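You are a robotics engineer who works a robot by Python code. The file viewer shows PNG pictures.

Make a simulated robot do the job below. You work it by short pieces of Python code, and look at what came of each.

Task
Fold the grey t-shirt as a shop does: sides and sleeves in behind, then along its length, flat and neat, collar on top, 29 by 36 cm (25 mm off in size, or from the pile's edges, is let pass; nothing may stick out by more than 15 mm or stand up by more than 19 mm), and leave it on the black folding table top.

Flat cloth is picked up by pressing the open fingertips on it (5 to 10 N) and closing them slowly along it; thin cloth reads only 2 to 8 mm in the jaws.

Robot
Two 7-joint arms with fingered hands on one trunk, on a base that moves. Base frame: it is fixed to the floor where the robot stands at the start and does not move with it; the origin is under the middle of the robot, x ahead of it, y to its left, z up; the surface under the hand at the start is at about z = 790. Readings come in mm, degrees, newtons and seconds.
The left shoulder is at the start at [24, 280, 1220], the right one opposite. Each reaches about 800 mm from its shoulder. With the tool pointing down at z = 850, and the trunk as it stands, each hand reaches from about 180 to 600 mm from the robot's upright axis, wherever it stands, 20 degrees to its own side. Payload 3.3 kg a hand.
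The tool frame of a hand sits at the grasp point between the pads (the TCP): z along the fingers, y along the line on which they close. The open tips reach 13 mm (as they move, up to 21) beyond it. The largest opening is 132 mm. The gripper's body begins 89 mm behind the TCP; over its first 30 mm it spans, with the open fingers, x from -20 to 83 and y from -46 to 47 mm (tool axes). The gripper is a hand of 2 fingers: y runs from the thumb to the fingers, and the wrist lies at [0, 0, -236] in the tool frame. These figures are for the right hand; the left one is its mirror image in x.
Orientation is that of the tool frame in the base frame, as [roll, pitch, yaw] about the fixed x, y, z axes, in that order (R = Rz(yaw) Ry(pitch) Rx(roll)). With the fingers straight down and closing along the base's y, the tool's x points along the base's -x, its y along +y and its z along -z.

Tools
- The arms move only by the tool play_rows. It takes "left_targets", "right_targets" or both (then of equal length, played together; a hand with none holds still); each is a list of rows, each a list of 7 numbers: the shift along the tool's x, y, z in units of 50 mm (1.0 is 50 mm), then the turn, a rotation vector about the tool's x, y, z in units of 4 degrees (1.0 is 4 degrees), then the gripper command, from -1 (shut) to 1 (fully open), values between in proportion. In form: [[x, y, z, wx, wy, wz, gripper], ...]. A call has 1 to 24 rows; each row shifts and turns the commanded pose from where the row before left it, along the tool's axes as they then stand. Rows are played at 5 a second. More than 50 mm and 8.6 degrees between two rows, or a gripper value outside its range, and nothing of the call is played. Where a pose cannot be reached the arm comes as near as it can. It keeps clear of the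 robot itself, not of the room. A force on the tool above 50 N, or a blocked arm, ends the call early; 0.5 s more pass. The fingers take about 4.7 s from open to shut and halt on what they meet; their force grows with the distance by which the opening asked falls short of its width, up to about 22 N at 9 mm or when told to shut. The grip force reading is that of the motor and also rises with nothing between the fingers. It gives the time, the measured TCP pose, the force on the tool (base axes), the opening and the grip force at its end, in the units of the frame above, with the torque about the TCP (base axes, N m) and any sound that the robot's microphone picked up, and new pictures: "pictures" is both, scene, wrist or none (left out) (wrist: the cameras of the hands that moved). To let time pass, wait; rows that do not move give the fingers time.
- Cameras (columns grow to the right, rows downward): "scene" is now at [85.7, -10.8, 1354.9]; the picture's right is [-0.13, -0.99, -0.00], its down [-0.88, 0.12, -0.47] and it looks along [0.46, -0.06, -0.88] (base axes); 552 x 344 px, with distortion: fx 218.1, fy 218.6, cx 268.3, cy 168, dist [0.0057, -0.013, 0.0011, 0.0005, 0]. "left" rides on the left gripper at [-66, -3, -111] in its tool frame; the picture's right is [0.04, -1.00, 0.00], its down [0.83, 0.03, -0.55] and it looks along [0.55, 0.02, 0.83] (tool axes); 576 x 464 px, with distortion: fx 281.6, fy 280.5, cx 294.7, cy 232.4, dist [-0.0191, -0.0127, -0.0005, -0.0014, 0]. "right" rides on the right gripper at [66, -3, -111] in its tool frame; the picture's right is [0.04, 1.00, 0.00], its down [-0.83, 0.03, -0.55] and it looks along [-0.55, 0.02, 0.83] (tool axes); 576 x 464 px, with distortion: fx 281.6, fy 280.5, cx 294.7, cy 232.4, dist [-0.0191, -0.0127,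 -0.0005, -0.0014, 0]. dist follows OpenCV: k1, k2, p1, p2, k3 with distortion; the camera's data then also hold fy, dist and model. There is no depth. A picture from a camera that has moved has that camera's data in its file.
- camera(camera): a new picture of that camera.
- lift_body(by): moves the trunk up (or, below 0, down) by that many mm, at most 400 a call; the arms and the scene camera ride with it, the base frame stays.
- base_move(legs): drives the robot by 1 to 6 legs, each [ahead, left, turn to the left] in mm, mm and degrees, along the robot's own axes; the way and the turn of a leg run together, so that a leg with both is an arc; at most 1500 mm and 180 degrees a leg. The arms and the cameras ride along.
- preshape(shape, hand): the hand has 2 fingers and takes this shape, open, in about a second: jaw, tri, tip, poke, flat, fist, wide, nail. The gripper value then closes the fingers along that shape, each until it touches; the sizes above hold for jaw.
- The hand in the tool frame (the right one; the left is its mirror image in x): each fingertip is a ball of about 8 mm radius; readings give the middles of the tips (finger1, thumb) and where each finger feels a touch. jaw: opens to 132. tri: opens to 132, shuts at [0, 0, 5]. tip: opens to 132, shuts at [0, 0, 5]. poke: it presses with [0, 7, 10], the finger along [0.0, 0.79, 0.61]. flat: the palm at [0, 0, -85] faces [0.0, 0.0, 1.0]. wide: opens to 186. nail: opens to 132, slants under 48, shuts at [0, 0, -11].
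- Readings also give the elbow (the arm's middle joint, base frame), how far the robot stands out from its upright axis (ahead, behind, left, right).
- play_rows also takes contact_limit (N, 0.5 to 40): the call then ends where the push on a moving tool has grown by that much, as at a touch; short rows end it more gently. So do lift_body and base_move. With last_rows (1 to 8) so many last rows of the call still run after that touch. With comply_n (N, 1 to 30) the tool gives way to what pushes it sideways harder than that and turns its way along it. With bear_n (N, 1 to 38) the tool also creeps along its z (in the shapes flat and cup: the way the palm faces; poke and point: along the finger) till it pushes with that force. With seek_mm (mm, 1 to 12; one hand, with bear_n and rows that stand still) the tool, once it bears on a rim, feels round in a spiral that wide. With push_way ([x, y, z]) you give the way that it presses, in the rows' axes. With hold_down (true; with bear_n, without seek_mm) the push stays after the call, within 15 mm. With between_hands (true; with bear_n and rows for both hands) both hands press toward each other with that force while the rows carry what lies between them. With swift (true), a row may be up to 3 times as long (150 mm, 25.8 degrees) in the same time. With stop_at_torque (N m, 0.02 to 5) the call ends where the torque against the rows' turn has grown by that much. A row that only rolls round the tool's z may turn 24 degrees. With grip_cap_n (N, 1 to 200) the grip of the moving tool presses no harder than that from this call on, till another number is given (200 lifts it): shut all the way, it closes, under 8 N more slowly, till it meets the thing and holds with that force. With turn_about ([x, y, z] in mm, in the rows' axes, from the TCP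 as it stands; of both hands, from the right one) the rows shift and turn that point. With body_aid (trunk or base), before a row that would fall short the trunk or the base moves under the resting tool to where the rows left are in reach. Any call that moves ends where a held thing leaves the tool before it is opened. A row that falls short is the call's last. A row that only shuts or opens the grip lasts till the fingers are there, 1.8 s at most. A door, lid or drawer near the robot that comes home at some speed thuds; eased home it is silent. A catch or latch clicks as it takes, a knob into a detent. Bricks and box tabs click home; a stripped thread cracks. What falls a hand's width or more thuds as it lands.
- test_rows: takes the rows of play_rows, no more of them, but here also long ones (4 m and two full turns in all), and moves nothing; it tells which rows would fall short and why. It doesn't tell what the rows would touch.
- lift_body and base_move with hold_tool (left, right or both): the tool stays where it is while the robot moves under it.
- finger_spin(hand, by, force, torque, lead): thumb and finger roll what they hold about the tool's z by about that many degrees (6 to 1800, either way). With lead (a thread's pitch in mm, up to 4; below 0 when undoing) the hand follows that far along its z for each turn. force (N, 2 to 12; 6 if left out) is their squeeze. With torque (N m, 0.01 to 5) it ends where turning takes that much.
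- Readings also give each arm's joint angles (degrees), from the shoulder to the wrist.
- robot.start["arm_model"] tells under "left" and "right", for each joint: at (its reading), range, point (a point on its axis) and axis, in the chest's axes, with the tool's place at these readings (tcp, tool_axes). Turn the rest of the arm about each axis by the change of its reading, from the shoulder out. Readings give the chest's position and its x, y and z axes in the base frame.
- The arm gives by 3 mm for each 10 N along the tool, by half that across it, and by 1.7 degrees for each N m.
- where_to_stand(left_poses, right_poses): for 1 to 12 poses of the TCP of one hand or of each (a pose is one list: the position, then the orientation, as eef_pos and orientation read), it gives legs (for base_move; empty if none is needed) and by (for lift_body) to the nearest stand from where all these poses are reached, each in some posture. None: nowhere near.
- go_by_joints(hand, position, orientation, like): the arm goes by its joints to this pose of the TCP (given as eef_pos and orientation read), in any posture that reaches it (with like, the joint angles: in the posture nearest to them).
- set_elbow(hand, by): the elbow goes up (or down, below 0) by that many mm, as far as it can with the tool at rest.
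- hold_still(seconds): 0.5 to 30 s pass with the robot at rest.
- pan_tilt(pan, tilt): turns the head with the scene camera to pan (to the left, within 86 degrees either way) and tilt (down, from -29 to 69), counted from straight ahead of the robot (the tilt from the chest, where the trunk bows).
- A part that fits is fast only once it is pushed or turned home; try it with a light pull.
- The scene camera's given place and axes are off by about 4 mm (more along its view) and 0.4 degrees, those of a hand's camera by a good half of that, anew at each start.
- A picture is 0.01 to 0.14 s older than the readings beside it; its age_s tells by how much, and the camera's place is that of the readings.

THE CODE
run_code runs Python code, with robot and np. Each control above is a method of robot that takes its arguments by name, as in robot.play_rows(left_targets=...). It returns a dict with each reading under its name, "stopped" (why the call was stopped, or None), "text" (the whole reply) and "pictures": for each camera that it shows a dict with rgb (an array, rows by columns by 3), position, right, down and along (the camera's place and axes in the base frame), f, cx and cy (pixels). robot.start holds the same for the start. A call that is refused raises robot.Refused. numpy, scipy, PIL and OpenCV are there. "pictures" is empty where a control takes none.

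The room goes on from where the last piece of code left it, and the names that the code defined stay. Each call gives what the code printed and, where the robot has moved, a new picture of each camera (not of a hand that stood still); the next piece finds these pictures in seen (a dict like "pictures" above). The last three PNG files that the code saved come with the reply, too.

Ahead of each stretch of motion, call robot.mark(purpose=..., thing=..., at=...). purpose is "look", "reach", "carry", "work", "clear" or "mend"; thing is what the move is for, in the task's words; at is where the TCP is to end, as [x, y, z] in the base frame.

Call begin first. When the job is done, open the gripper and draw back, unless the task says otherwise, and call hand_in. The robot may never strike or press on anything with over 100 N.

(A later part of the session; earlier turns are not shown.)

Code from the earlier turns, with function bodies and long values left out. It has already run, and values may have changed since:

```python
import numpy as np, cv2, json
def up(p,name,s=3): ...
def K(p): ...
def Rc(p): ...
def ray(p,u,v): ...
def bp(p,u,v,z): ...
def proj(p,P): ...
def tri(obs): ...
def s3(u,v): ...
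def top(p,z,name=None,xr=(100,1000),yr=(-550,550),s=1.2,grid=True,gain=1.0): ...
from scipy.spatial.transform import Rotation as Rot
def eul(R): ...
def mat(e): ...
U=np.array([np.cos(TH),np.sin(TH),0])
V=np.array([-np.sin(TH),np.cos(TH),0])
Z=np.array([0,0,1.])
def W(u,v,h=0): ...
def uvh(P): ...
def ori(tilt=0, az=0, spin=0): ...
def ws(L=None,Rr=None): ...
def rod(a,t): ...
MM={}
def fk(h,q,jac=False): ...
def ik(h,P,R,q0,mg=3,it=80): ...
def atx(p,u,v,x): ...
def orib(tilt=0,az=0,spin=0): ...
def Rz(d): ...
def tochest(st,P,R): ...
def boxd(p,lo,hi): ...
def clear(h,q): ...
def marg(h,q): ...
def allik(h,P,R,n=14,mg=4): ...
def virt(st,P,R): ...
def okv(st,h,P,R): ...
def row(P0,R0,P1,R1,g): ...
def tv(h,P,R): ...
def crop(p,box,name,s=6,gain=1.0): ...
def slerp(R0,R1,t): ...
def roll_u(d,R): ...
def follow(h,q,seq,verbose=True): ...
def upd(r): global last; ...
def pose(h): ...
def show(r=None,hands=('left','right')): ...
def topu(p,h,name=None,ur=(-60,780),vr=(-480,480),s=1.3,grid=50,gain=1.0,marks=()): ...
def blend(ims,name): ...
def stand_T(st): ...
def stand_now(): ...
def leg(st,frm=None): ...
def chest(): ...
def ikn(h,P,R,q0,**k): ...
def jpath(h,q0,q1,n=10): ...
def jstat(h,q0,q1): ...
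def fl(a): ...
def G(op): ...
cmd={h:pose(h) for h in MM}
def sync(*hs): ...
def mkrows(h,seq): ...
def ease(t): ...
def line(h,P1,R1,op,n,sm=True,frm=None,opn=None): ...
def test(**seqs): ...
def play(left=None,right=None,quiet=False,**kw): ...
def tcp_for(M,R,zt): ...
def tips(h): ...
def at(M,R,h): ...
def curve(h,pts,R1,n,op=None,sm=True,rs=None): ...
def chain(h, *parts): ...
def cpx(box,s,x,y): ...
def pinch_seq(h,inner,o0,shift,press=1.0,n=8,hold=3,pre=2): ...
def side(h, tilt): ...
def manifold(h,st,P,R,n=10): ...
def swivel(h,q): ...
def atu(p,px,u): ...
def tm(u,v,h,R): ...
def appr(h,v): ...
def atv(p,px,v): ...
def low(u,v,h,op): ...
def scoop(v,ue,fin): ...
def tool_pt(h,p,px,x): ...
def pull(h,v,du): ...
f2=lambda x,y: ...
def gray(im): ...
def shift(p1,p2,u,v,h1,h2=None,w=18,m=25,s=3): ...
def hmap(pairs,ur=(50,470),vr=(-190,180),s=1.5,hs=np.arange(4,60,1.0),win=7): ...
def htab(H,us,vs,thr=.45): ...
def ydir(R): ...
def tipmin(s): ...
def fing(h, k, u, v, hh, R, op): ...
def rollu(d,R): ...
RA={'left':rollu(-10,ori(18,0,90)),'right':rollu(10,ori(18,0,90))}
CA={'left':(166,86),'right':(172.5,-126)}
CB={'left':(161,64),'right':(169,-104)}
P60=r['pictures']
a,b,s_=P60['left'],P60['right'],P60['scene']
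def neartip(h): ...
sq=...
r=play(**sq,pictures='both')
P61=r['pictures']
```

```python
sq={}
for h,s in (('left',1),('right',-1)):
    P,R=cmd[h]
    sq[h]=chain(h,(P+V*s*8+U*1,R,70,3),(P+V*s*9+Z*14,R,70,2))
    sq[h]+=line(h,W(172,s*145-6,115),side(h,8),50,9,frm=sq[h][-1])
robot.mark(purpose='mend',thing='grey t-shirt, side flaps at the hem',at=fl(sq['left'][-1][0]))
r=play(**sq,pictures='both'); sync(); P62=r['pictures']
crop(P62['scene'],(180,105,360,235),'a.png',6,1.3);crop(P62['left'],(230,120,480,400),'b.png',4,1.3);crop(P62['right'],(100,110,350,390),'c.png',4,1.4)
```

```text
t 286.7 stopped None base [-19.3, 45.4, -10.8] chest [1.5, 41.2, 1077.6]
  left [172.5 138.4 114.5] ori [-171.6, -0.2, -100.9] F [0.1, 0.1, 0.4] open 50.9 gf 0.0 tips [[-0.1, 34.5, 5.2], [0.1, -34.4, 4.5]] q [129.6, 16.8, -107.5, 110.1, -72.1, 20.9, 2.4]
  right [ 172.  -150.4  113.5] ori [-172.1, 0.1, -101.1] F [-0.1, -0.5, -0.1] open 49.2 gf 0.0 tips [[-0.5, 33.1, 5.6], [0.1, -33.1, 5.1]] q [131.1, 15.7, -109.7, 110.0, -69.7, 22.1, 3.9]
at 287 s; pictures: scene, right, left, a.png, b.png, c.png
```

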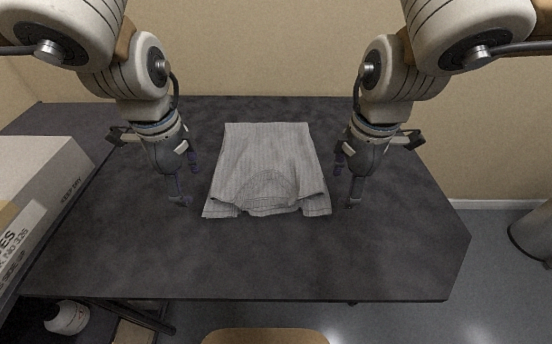

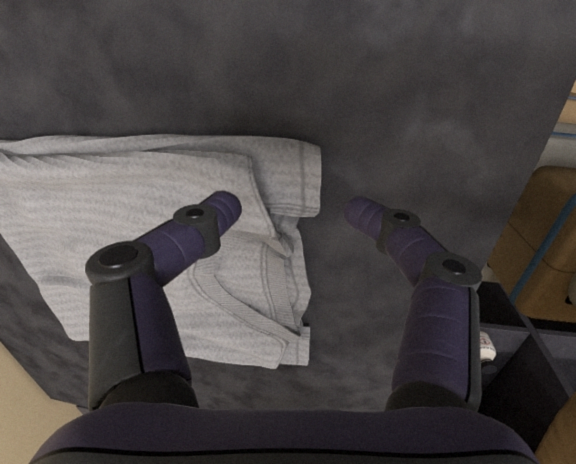

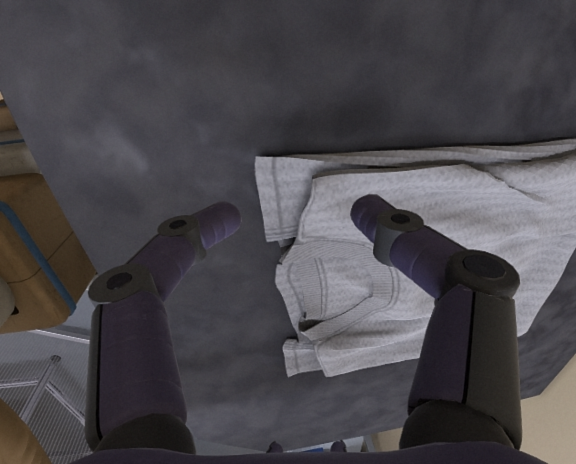

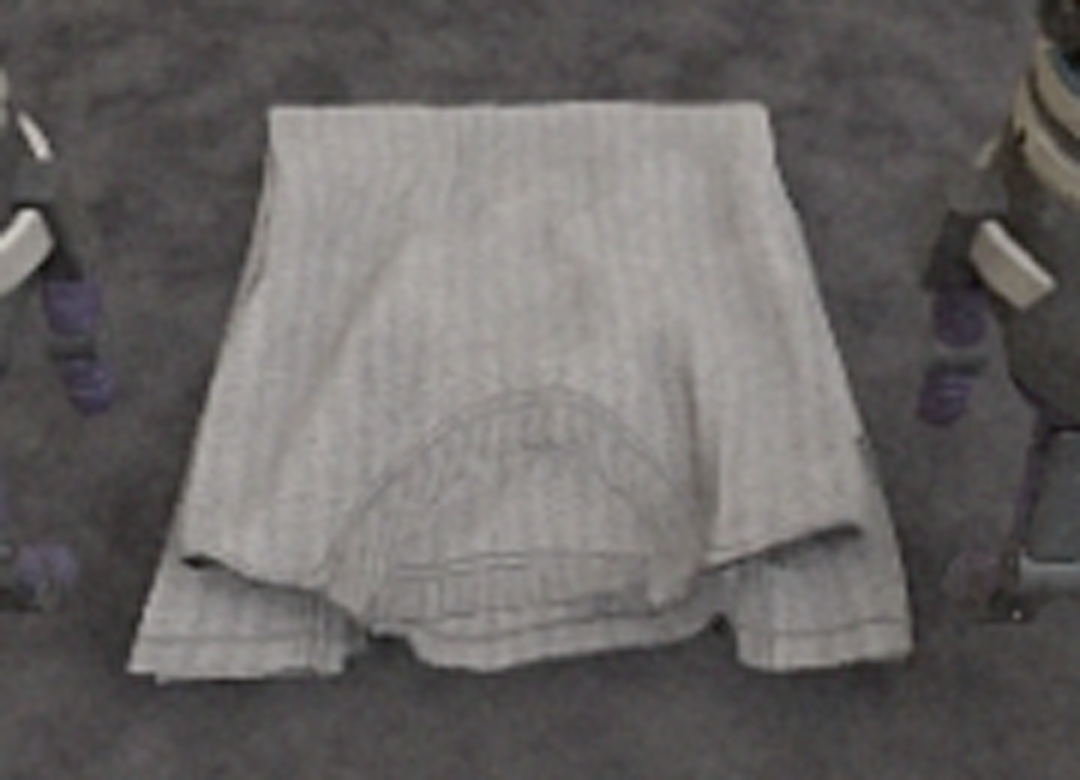

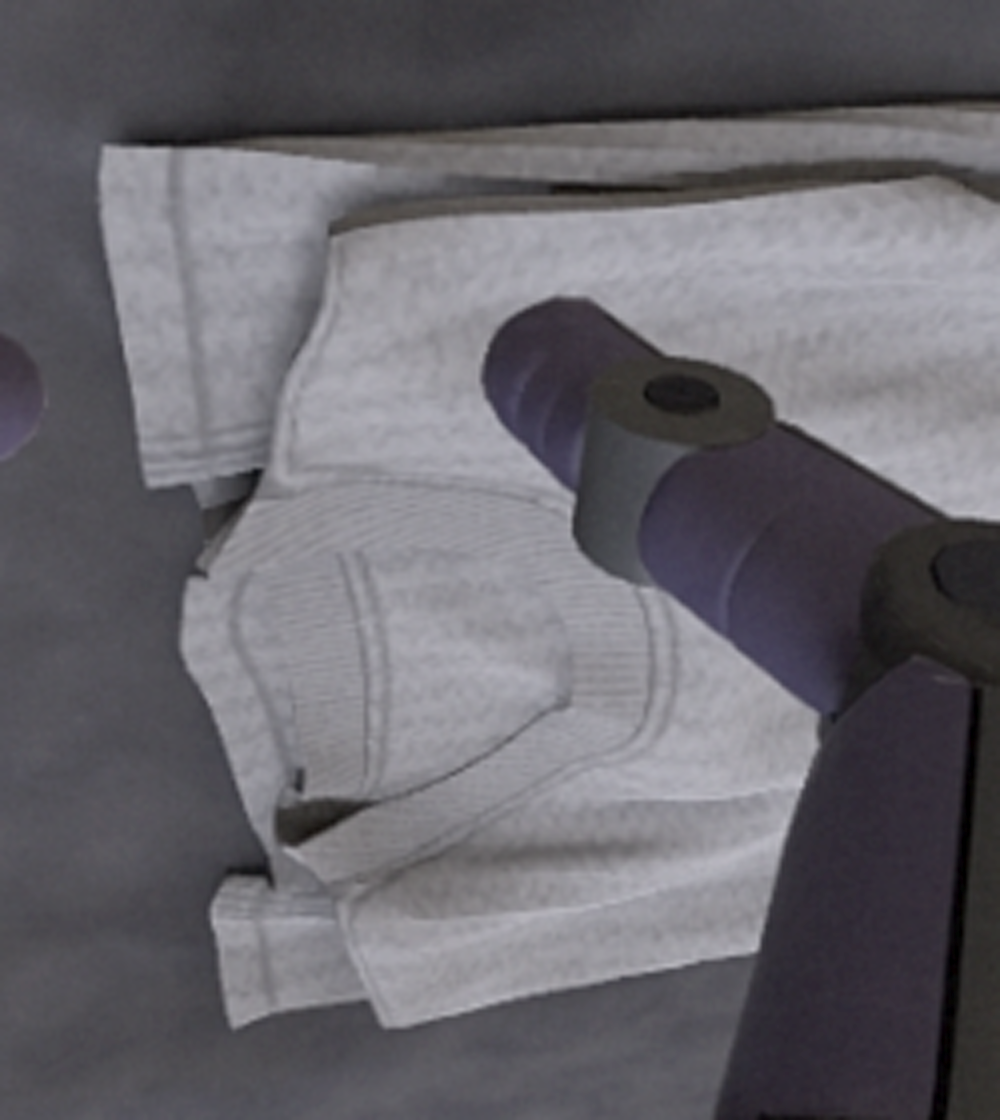

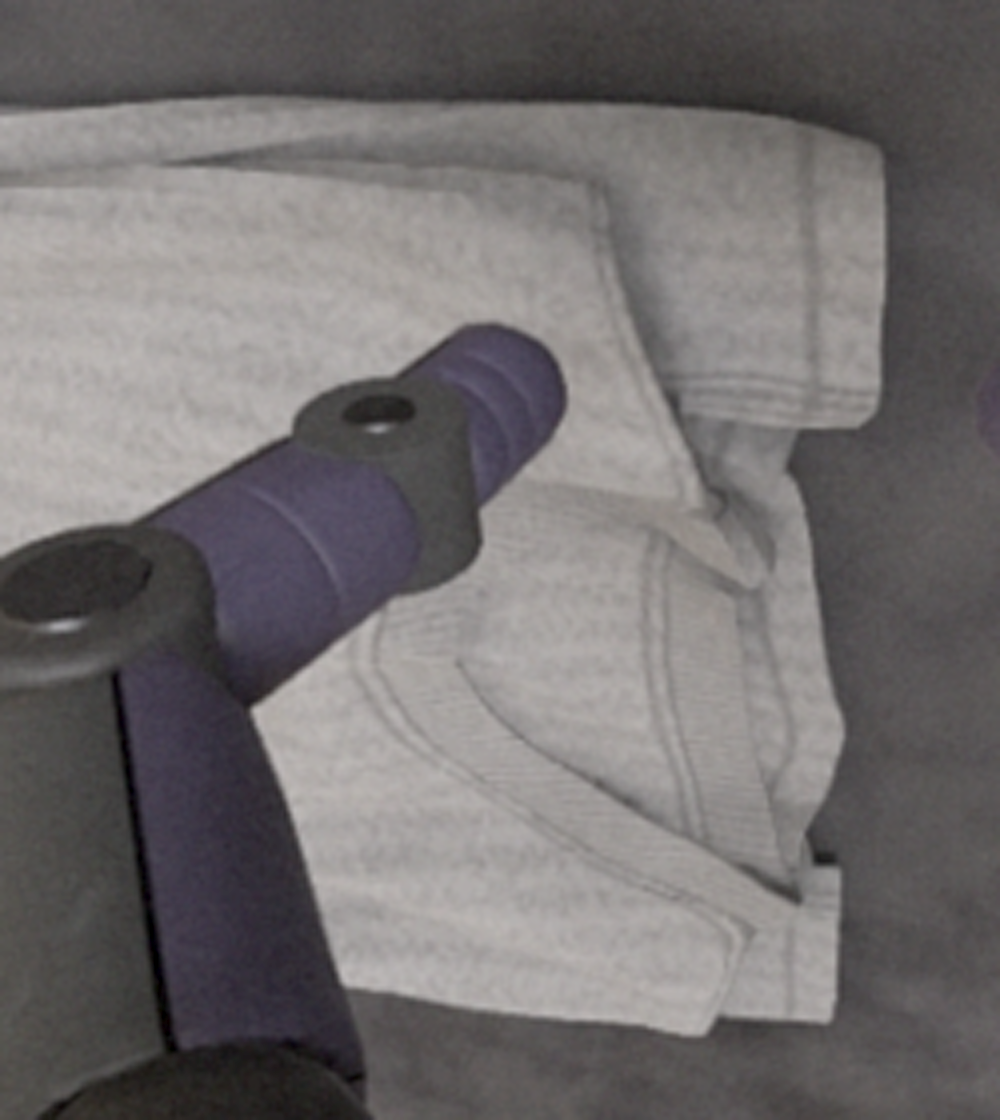

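```python
print(P62.keys())
up(P62['scene'],'a.png',2); up(P62['left'],'b.png',2); up(P62['right'],'c.png',2)
```

```text
dict_keys(['scene', 'right', 'left'])
at 287 s; pictures: a.png, b.png, c.png
```

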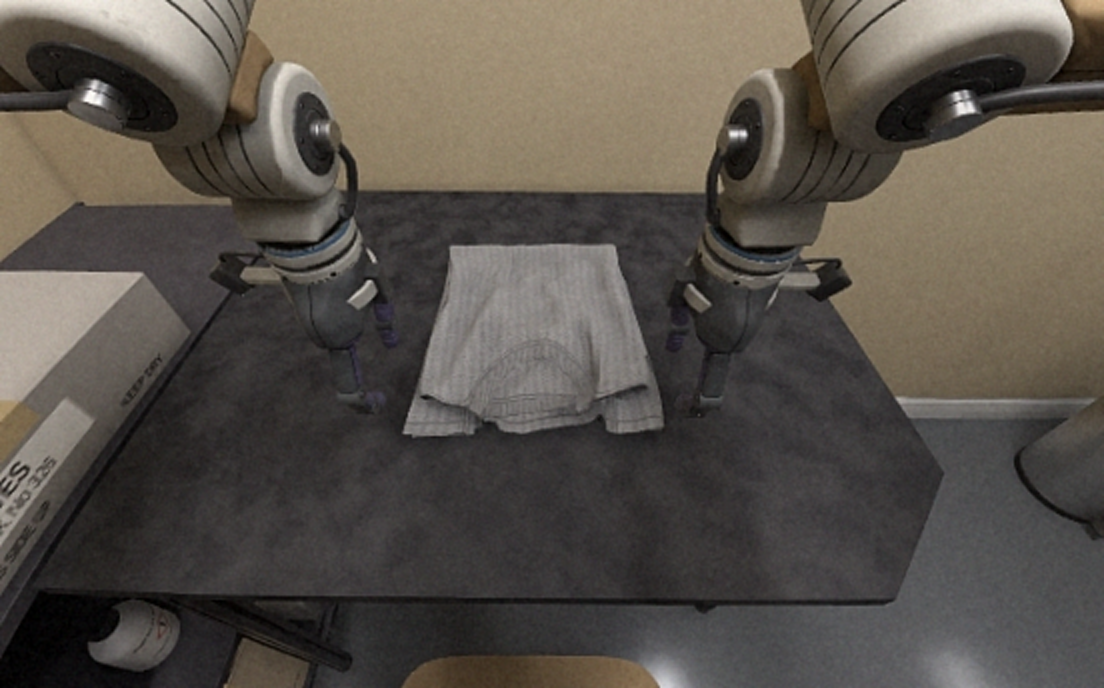

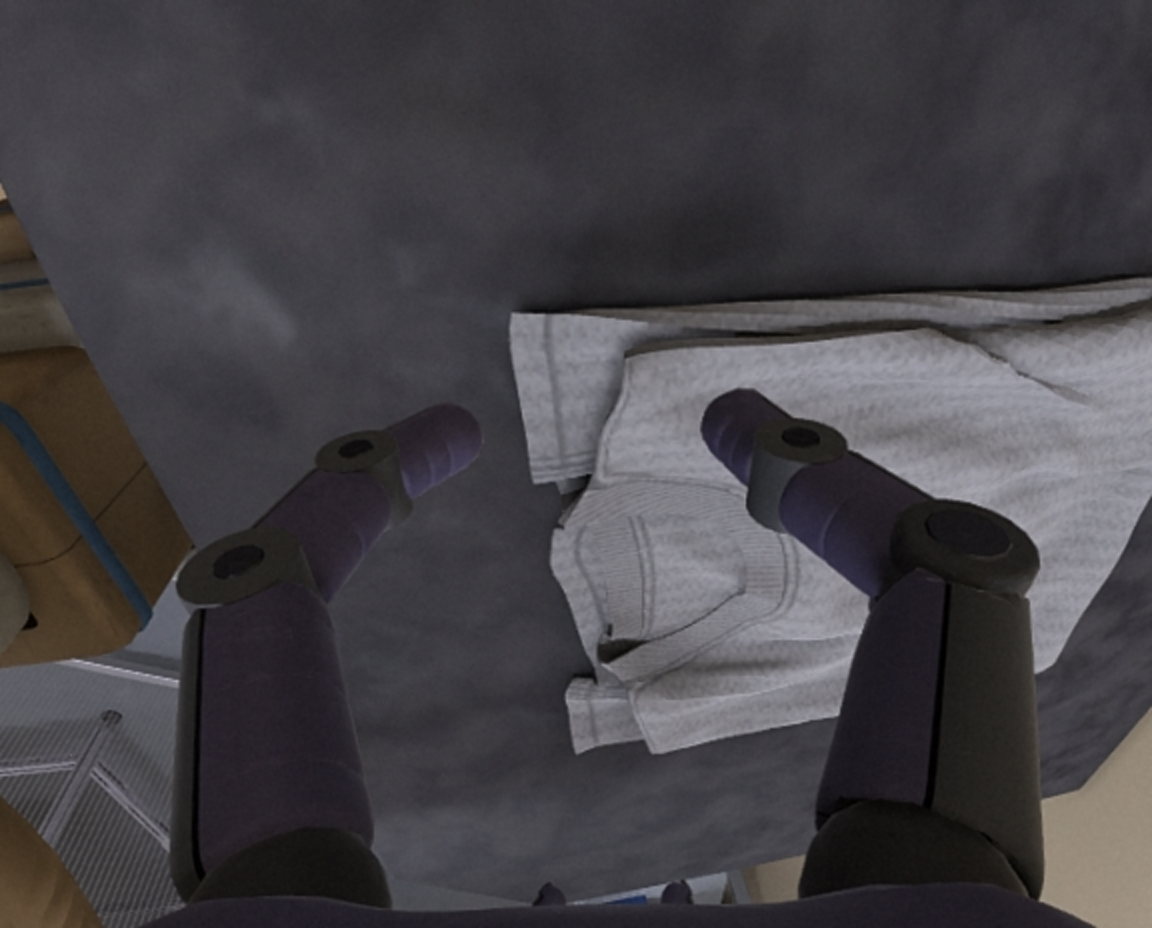

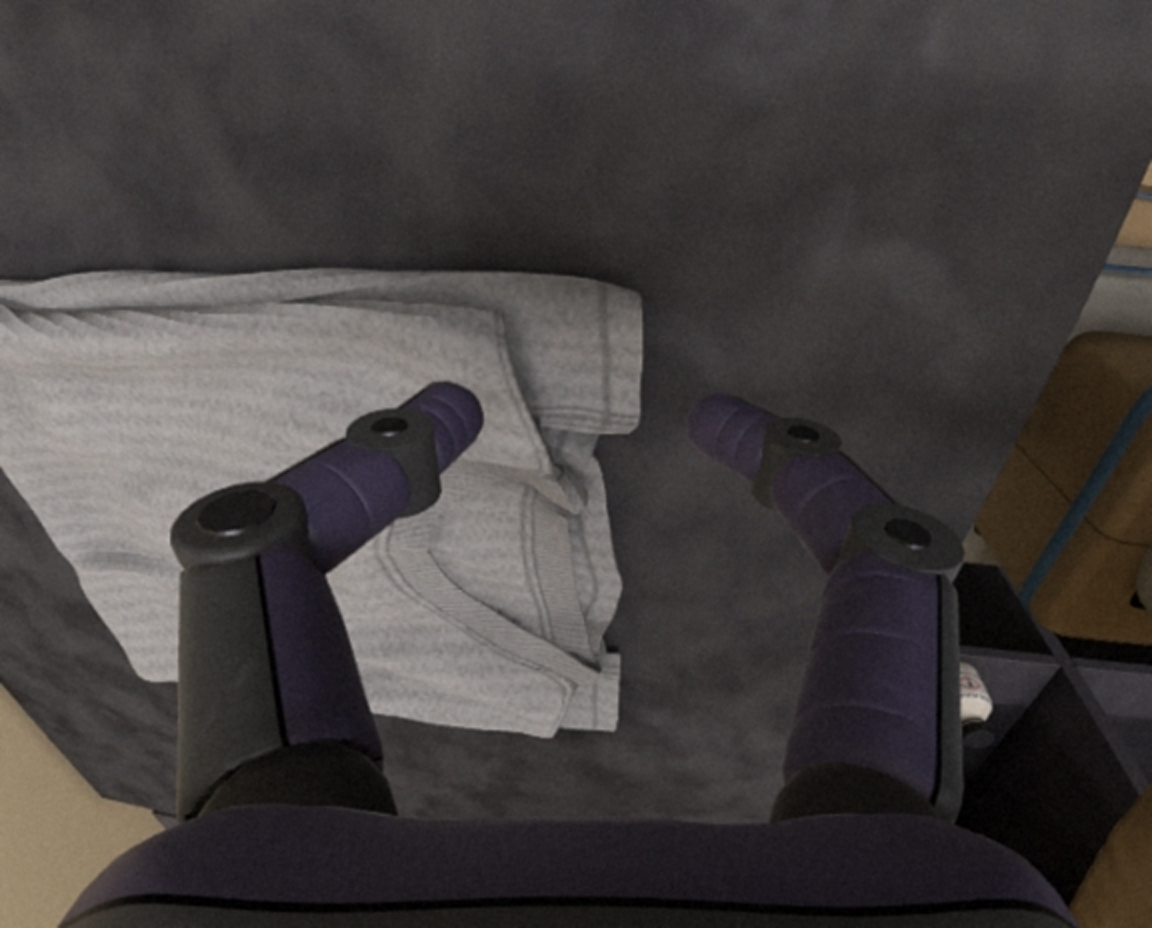

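```python
L,Rr,S=P62['left'],P62['right'],P62['scene']
pts={'hemL':((511,313),(616,730)),'hemR':((575,753),(642,295)),'flapL in':((533,483),(620,654)),'flapR in':((570,680),(637,431)),
'shL':((626,354),(553,737)),'shR':((654,753),(499,313)),'tipL':((563,527),(600,668)),'tipR':((602,662),(580,512)),'hempeak':((552,565),(622,583)),
'seamL':((595,476),(576,686)),'seamR':((630,686),(553,470))}
for k,(a,b) in pts.items():
    X,e=tri([(L,*f2(*a)),(Rr,*f2(*b))]);print(k,uvh(X).round(1),e)
topu(S,22,'a.png',ur=(100,580),vr=(-240,240),s=2.2,gain=1.3)
crop(L,(240,130,480,390),'b.png',4,1.1);crop(Rr,(100,120,340,380),'c.png',4,1.1)
```

```text
hemL [158.1 135.5   9.1] [array([0.1, 0. ]), array([0., 0.])]
hemR [ 166.1 -157.6   22.4] [array([ 0.5, -0. ]), array([0.8, 0. ])]
flapL in [159.9  55.3  10.4] [array([ 1.2, -0.1]), array([0.9, 0.1])]
flapR in [165.6 -95.1  10.7] [array([-1.3,  0.2]), array([-1.8, -0.2])]
shL [198.1 122.4  28.4] [array([-1.4,  0.1]), array([-0.9,  0.1])]
shR [ 215.8 -150.9   34.9] [array([0.1, 0. ]), array([ 0.1, -0. ])]
tipL [170.3  43.6  30.6] [array([ 0.5, -0. ]), array([0.4, 0.1])]
tipR [185.4 -60.   27.3] [array([0.1, 0. ]), array([0.1, 0. ])]
hempeak [163.9   0.1   8. ] [array([0.2, 0. ]), array([0.2, 0. ])]
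seamL [184.8  67.3  27.6] [array([-1. ,  0.1]), array([-0.7,  0. ])]
seamR [199.1 -82.4  29.6] [array([-1.5, -0. ]), array([-2.,  0.])]
at 287 s; pictures: a.png, b.png, c.png
```

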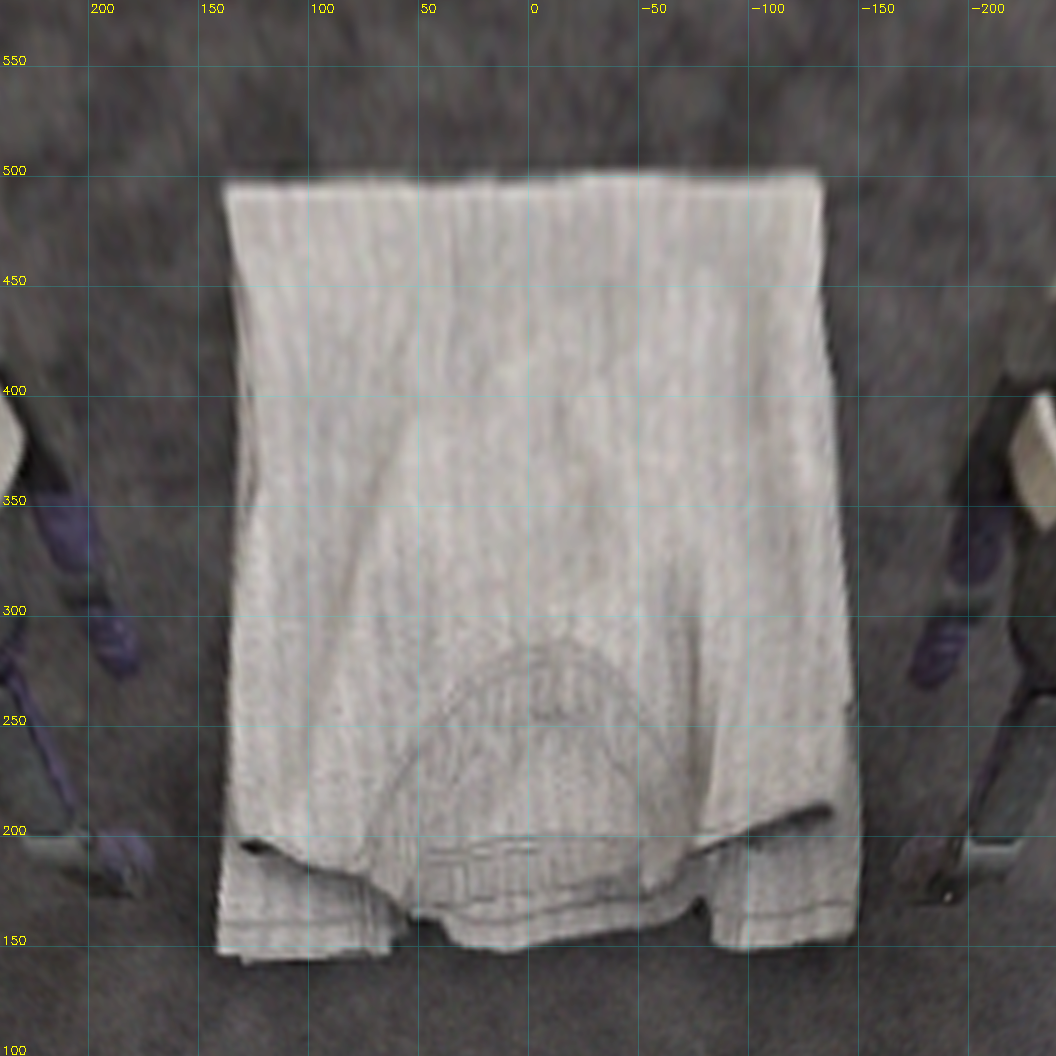

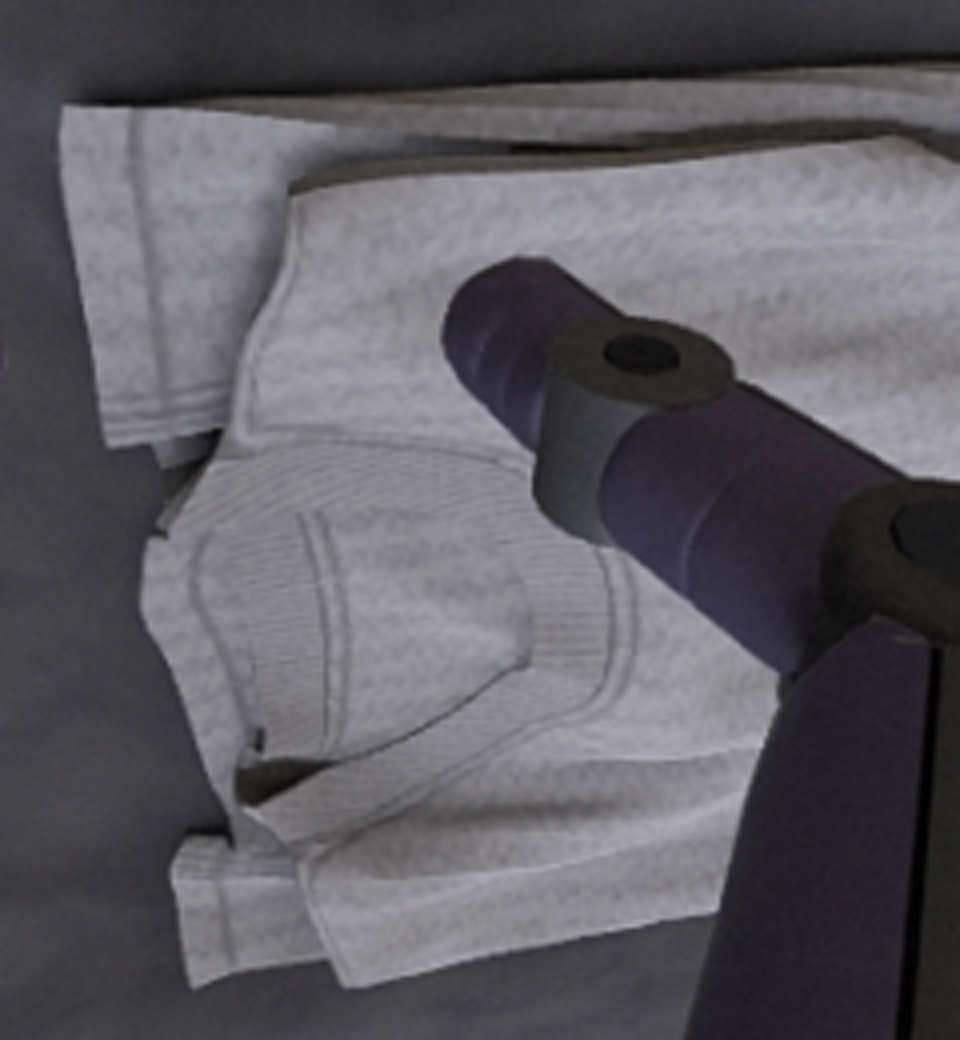

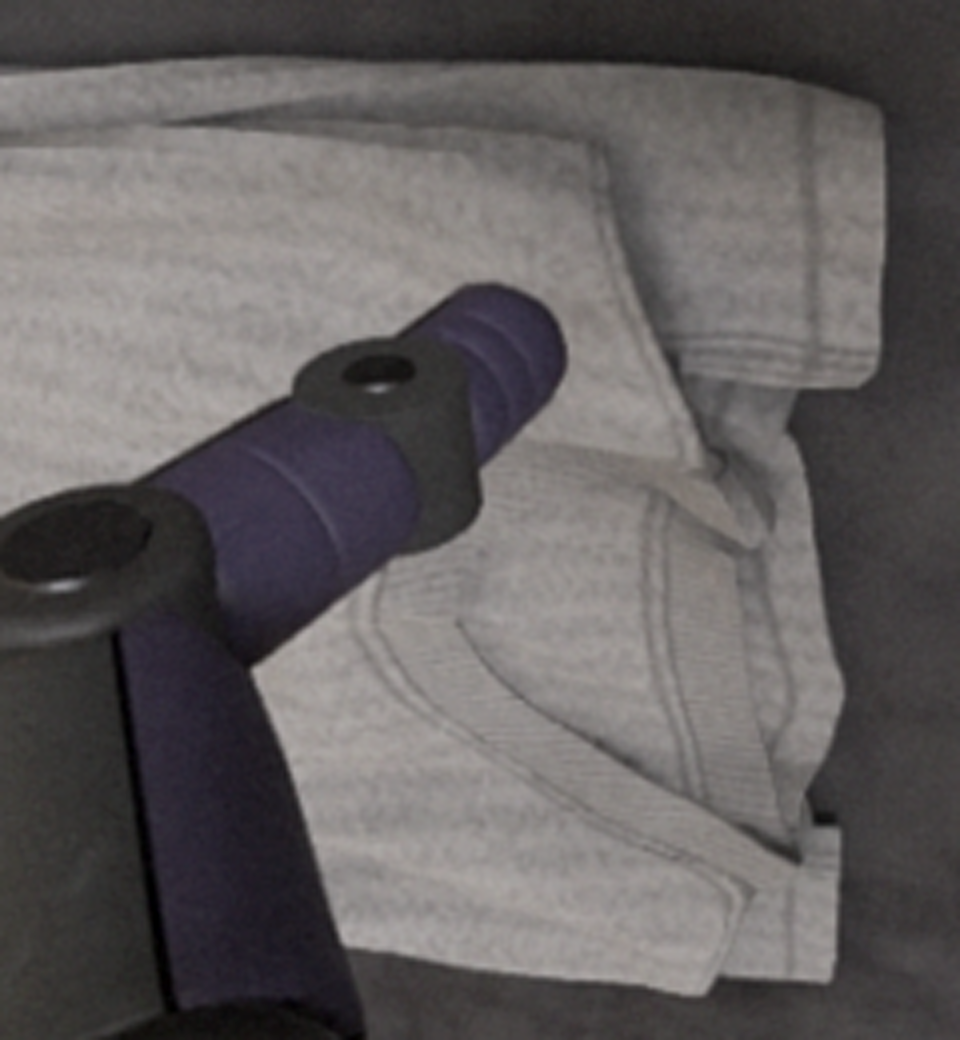

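```python
show(); print(tips('left'),tips('right'))
# more neck points
for k,(a,b) in {'front neck inner':((744,592),(430,551)),'L edge kink':((930,328),(372,714))}.items():
    X,e=tri([(L,*f2(*a)),(Rr,*f2(*b))]);print(k,uvh(X).round(1),e)
# silhouettes
for px in [(626,354),(700,347),(800,338),(930,328),(1000,325),(1100,315),(1150,308)]:
    print('L top edge',px,[atv(L,f2(*px),v).round(0) for v in (118,124,130)])
for px in [(520,313),(600,309),(700,305),(800,300),(900,294),(1000,288),(1100,281),(1150,277)]:
    print('L outer',px,[uvh(bp(L,*f2(*px),785+h)).round(0) for h in (7,12)])
for px in [(499,313),(430,305),(350,302),(280,302),(150,311),(50,310),(5,305)]:
    print('R top edge',px,[atv(Rr,f2(*px),v).round(0) for v in (-138,-145,-152)])
for px in [(640,293),(580,277),(500,273),(400,270),(330,268),(230,272),(130,271),(50,277),(5,281)]:
    print('R outer',px,[uvh(bp(Rr,*f2(*px),785+h)).round(0) for h in (7,12,18)])
for px in [(654,753),(700,742),(780,728),(830,718),(1038,672),(1052,665)]:
    print('R edge from L',px,[atv(L,f2(*px),v).round(0) for v in (-138,-145,-152)])
for px in [(553,737),(500,731),(430,722),(372,714),(175,683),(145,680)]:
    print('L edge from R',px,[atv(Rr,f2(*px),v).round(0) for v in (118,124,130)])
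crop(S,(190,110,345,230),'a.png',7,1.2)
```

```text
t 286.7 stopped None base [-19.3, 45.4, -10.8] chest [1.5, 41.2, 1077.6]
  left [172.5 138.4 114.5] ori [-171.6, -0.2, -100.9] F [0.1, 0.1, 0.4] open 50.9 gf 0.0 tips [[-0.1, 34.5, 5.2], [0.1, -34.4, 4.5]] q [129.6, 16.8, -107.5, 110.1, -72.1, 20.9, 2.4]
  right [ 172.  -150.4  113.5] ori [-172.1, 0.1, -101.1] F [-0.1, -0.5, -0.1] open 49.2 gf 0.0 tips [[-0.5, 33.1, 5.6], [0.1, -33.1, 5.1]] q [131.1, 15.7, -109.7, 110.0, -69.7, 22.1, 3.9]
[array([139.2, 138.5, 104.3]), array([207.2, 138.3, 115.1])] [array([ 140. , -149.8,  103.4]), array([ 205.5, -150.6,  113. ])]
front neck inner [262.5 -21.3  25.1] [array([-1.5, -0.3]), array([-1.6,  0.3])]
L edge kink [317.9 124.1  32.9] [array([-3.7, -0.5]), array([-2.1,  1. ])]
L top edge (626, 354) [array([201., 118.,  18.]), array([198., 124.,  32.]), array([196., 130.,  46.])]
L top edge (700, 347) [array([232., 118.,  18.]), array([227., 124.,  32.]), array([222., 130.,  46.])]
L top edge (800, 338) [array([274., 118.,  18.]), array([266., 124.,  33.]), array([259., 130.,  47.])]
L top edge (930, 328) [array([332., 118.,  20.]), array([320., 124.,  34.]), array([308., 130.,  48.])]
L top edge (1000, 325) [array([363., 118.,  24.]), array([349., 124.,  37.]), array([335., 130.,  51.])]
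L top edge (1100, 315) [array([416., 118.,  22.]), array([399., 124.,  36.]), array([381., 130.,  49.])]
L top edge (1150, 308) [array([448., 118.,  18.]), array([429., 124.,  32.]), array([409., 130.,  46.])]
L outer (520, 313) [array([162., 134.,   7.]), array([161., 136.,  12.])]
L outer (600, 309) [array([193., 133.,   7.]), array([192., 135.,  12.])]
L outer (700, 305) [array([234., 131.,   7.]), array([233., 133.,  12.])]
L outer (800, 300) [array([278., 130.,   7.]), array([275., 132.,  12.])]
L outer (900, 294) [array([324., 129.,   7.]), array([320., 131.,  12.])]
L outer (1000, 288) [array([373., 128.,   7.]), array([368., 130.,  12.])]
L outer (1100, 281) [array([426., 128.,   7.]), array([420., 130.,  12.])]
L outer (1150, 277) [array([455., 129.,   7.]), array([448., 131.,  12.])]
R top edge (499, 313) [array([ 227., -138.,   -2.]), array([ 221., -145.,   18.]), array([ 215., -152.,   38.])]
R top edge (430, 305) [array([ 258., -138.,   -5.]), array([ 250., -145.,   15.]), array([ 241., -152.,   36.])]
R top edge (350, 302) [array([ 293., -138.,   -1.]), array([ 281., -145.,   19.]), array([ 269., -152.,   39.])]
R top edge (280, 302) [array([ 321., -138.,    6.]), array([ 306., -145.,   26.]), array([ 292., -152.,   45.])]
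R top edge (150, 311) [array([ 364., -138.,   28.]), array([ 346., -145.,   46.]), array([ 328., -152.,   63.])]
R top edge (50, 310) [array([ 406., -138.,   35.]), array([ 384., -145.,   52.]), array([ 362., -152.,   69.])]
R top edge (5, 305) [array([ 431., -138.,   33.]), array([ 407., -145.,   50.]), array([ 383., -152.,   67.])]
R outer (640, 293) [array([ 168., -154.,    7.]), array([ 168., -155.,   12.]), array([ 168., -157.,   18.])]
R outer (580, 277) [array([ 191., -158.,    7.]), array([ 191., -159.,   12.]), array([ 190., -161.,   18.])]
R outer (500, 273) [array([ 223., -157.,    7.]), array([ 222., -159.,   12.]), array([ 220., -160.,   18.])]
R outer (400, 270) [array([ 264., -155.,    7.]), array([ 262., -157.,   12.]), array([ 259., -159.,   18.])]
R outer (330, 268) [array([ 294., -154.,    7.]), array([ 291., -156.,   12.]), array([ 287., -157.,   18.])]
R outer (230, 272) [array([ 340., -150.,    7.]), array([ 336., -151.,   12.]), array([ 331., -153.,   18.])]
R outer (130, 271) [array([ 389., -147.,    7.]), array([ 384., -149.,   12.]), array([ 378., -151.,   18.])]
R outer (50, 277) [array([ 434., -142.,    7.]), array([ 428., -144.,   12.]), array([ 420., -146.,   18.])]
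R outer (5, 281) [array([ 462., -139.,    7.]), array([ 455., -141.,   12.]), array([ 447., -143.,   18.])]
R edge from L (654, 753) [array([ 214., -138.,   42.]), array([ 215., -145.,   38.]), array([ 216., -152.,   34.])]
R edge from L (700, 742) [array([ 244., -138.,   40.]), array([ 246., -145.,   36.]), array([ 247., -152.,   32.])]
R edge from L (780, 728) [array([ 297., -138.,   40.]), array([ 300., -145.,   36.]), array([ 303., -152.,   32.])]
R edge from L (830, 718) [array([ 332., -138.,   39.]), array([ 335., -145.,   35.]), array([ 339., -152.,   32.])]
R edge from L (1038, 672) [array([ 490., -138.,   35.]), array([ 497., -145.,   31.]), array([ 503., -152.,   27.])]
R edge from L (1052, 665) [array([ 504., -138.,   32.]), array([ 511., -145.,   28.]), array([ 518., -152.,   24.])]
L edge from R (553, 737) [array([197., 118.,  31.]), array([197., 124.,  27.]), array([198., 130.,  24.])]
L edge from R (500, 731) [array([230., 118.,  32.]), array([231., 124.,  29.]), array([233., 130.,  25.])]
L edge from R (430, 722) [array([275., 118.,  34.]), array([277., 124.,  30.]), array([279., 130.,  27.])]
L edge from R (372, 714) [array([313., 118.,  35.]), array([316., 124.,  31.]), array([319., 130.,  28.])]
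L edge from R (175, 683) [array([451., 118.,  37.]), array([456., 124.,  34.]), array([461., 130.,  30.])]
L edge from R (145, 680) [array([472., 118.,  39.]), array([478., 124.,  35.]), array([483., 130.,  32.])]
at 287 s; pictures: a.png
```

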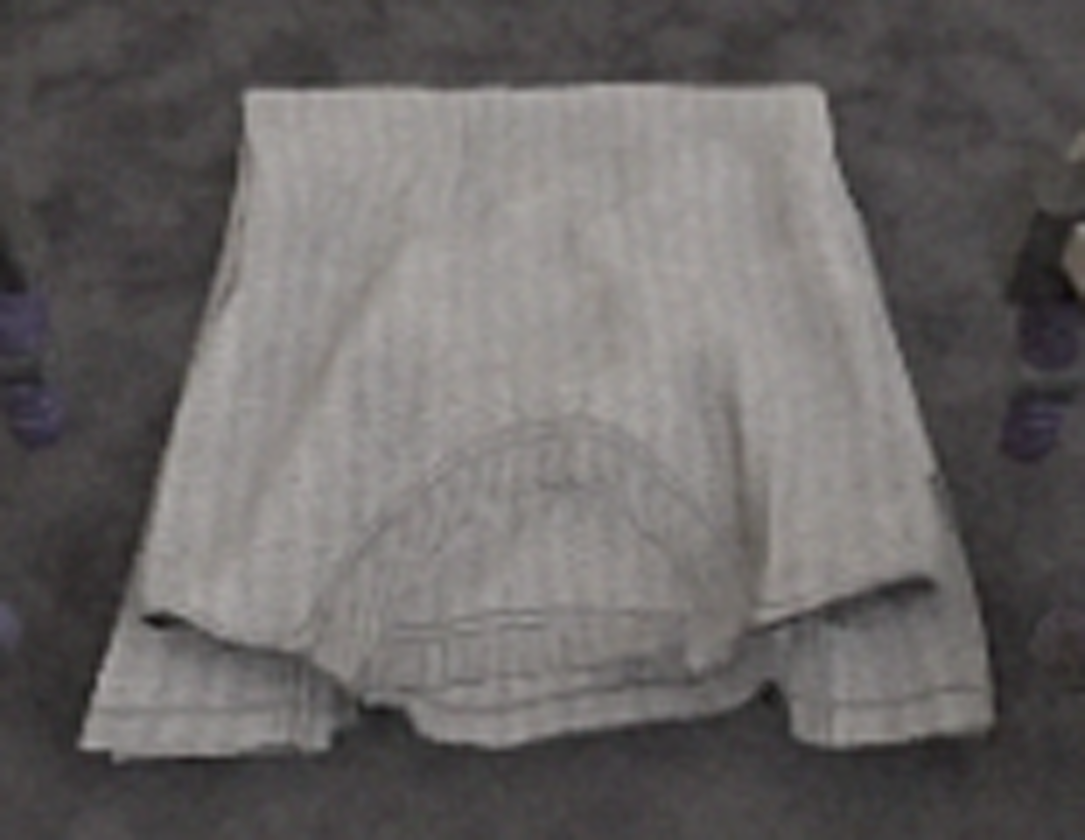

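```python
def two(pn,pf,lean=0.,zoff=5.0):
    # finger1 at pn, thumb at pf (u,v,h of fingertip centres); lean: degrees about the line of the tips
    A,B=W(*pn),W(*pf);y=A-B;d=np.linalg.norm(y);y/=d
    z=-Z-y*(-Z@y);z/=np.linalg.norm(z);z=Rot.from_rotvec(y*np.radians(lean)).apply(z)
    R=np.c_[np.cross(y,z),y,z]
    return ((A+B)/2-zoff*z,R,d-17)
print(np.round(two((180,0,18),(230,0,25))[1]-side('left',8),2))
sync()
l1=two((208,116,46),(258,116,46)); l2=two((208,116,25),(258,116,25))
r1=two((180,-160,40),(227,-144,44)); r15=two((180,-158,31),(227,-144,35)); r2=two((179,-150,21),(227,-143,25))
sl=chain('left',(*l1,5,True),(l1[0]*.55+l2[0]*.45,l1[1],l1[2],1),(*l2,3))
sr=chain('right',(*r1,5,True),(*r15,1),(*r2,3))
rr=test(left=sl,right=sr)
if 'every row' in rr['text']:
    robot.mark(purpose='work',thing='grey t-shirt: press the side folds flat',at=fl(l2[0]))
    r=play(left=sl,right=sr);print(tips('left'),tips('right'))
    r=play(left=[l2]*5,right=[r2]*5,bear_n=16,pictures='both');print(tips('left'),tips('right'));P63=r['pictures']
```

```text
[[ 0. -0. -0.]
 [-0.  0.  0.]
 [ 0.  0. -0.]]
every row is in reach
left fingertips at the last pose, as now bent (base frame): [[417.0, 88.0, 809.0], [484.0, 75.0, 809.0]]
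right fingertips at the last pose, as now bent (base frame): [[339.0, -169.0, 805.0], [404.0, -172.0, 811.0]]
t 289.0 stopped None base [-19.3, 45.4, -10.8] chest [1.8, 41.0, 1078.1]
  left [233.1 115.9  29.8] ori [-180.0, 0.1, -101.0] F [0.4, 0.3, 2.4] open 32.4 gf 0.0 tips [[-0.1, 23.9, 5.0], [0.1, -24.0, 4.8]] q [116.1, 3.4, -119.6, 78.3, -66.6, 26.9, -15.7]
  right [ 202.1 -146.9   28.4] ori [-175.1, -0.1, -92.7] F [-0.1, -0.3, 0.0] open 31.9 gf 0.0 tips [[-0.2, 23.9, 5.0], [-0.2, -25.0, 5.1]] q [118.5, 12.2, -116.8, 99.3, -64.3, 15.2, -11.8]
[array([209.2, 116. ,  24.8]), array([257.1, 115.7,  25. ])] [array([ 179. , -150.1,   21.4]), array([ 227.2, -143.1,   25.5])]
t 290.6 stopped None base [-19.3, 45.4, -10.8] chest [-0.9, 41.5, 1078.4]
  left [233.  116.4  25.5] ori [-179.9, 0.0, -100.9] F [0.0, 1.7, 15.8] open 34.6 gf 0.0 tips [[-0.1, 23.9, 5.0], [0.0, -25.1, 3.7]] q [115.3, 3.3, -120.0, 77.6, -66.2, 26.5, -16.0]
  right [ 203.8 -146.9   21.9] ori [-174.7, 0.0, -92.7] F [-2.7, -1.8, 18.0] open 32.4 gf 0.0 tips [[-0.3, 22.4, 5.4], [0.1, -23.5, 4.5]] q [117.3, 12.1, -117.3, 98.4, -63.7, 14.1, -12.5]
  ! left_mean force [0.24, 1.17, 11.01]
  ! right_mean force [-1.25, -1.23, 11.24]
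[array([209.1, 116.5,  20.5]), array([258.1, 116.4,  21.8])] [array([ 182.1, -149.7,   14.5]), array([ 227.3, -143.6,   19.6])]
at 291 s; pictures: scene, right, left
```

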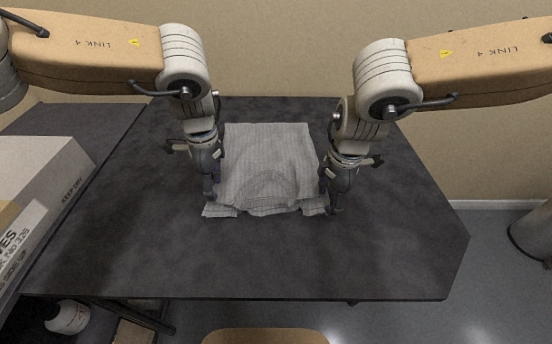

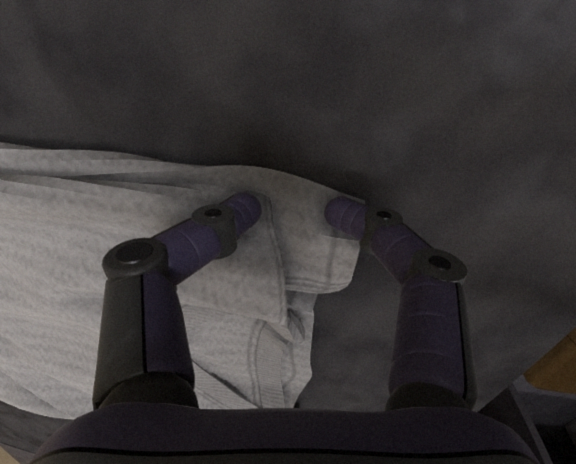

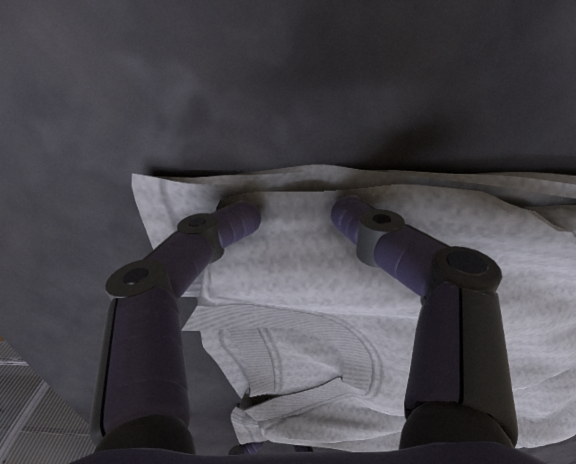

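```python
up(P63['left'],'a.png',2);up(P63['right'],'b.png',2);crop(P63['scene'],(190,110,345,230),'c.png',7,1.2)
for px in [(5,142),(100,152),(170,160),(230,164),(255,165),(290,173),(330,190),(365,203)]:
    print('R outer',px,[uvh(bp(P63['right'],*px,785+h)).round(0) for h in (7,12,18)])
for px in [(133,174),(190,176),(250,172),(320,165),(400,171),(480,170),(570,178)]:
    print('L outer',px,[uvh(bp(P63['left'],*px,785+h)).round(0) for h in (7,12,18)])
```

```text
R outer (5, 142) [array([ 356., -148.,    7.]), array([ 350., -151.,   12.]), array([ 343., -154.,   18.])]
R outer (100, 152) [array([ 304., -153.,    7.]), array([ 300., -155.,   12.]), array([ 295., -158.,   18.])]
R outer (170, 160) [array([ 268., -156.,    7.]), array([ 266., -159.,   12.]), array([ 263., -161.,   18.])]
R outer (230, 164) [array([ 239., -161.,    7.]), array([ 238., -163.,   12.]), array([ 236., -165.,   18.])]
R outer (255, 165) [array([ 227., -163.,    7.]), array([ 227., -165.,   12.]), array([ 226., -167.,   18.])]
R outer (290, 173) [array([ 211., -162.,    7.]), array([ 210., -164.,   12.]), array([ 210., -167.,   18.])]
R outer (330, 190) [array([ 190., -158.,    7.]), array([ 191., -160.,   12.]), array([ 191., -163.,   18.])]
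R outer (365, 203) [array([ 172., -155.,    7.]), array([ 173., -158.,   12.]), array([ 175., -160.,   18.])]
L outer (133, 174) [array([155., 135.,   7.]), array([158., 137.,  12.]), array([162., 139.,  18.])]
L outer (190, 176) [array([183., 132.,   7.]), array([185., 134.,  12.]), array([187., 137.,  18.])]
L outer (250, 172) [array([213., 133.,   7.]), array([213., 135.,  12.]), array([215., 137.,  18.])]
L outer (320, 165) [array([246., 135.,   7.]), array([246., 137.,  12.]), array([246., 139.,  18.])]
L outer (400, 171) [array([285., 131.,   7.]), array([284., 133.,  12.]), array([281., 135.,  18.])]
L outer (480, 170) [array([325., 130.,   7.]), array([322., 132.,  12.]), array([318., 135.,  18.])]
L outer (570, 178) [array([375., 125.,   7.]), array([369., 127.,  12.]), array([363., 130.,  18.])]
at 291 s; pictures: a.png, b.png, c.png
```

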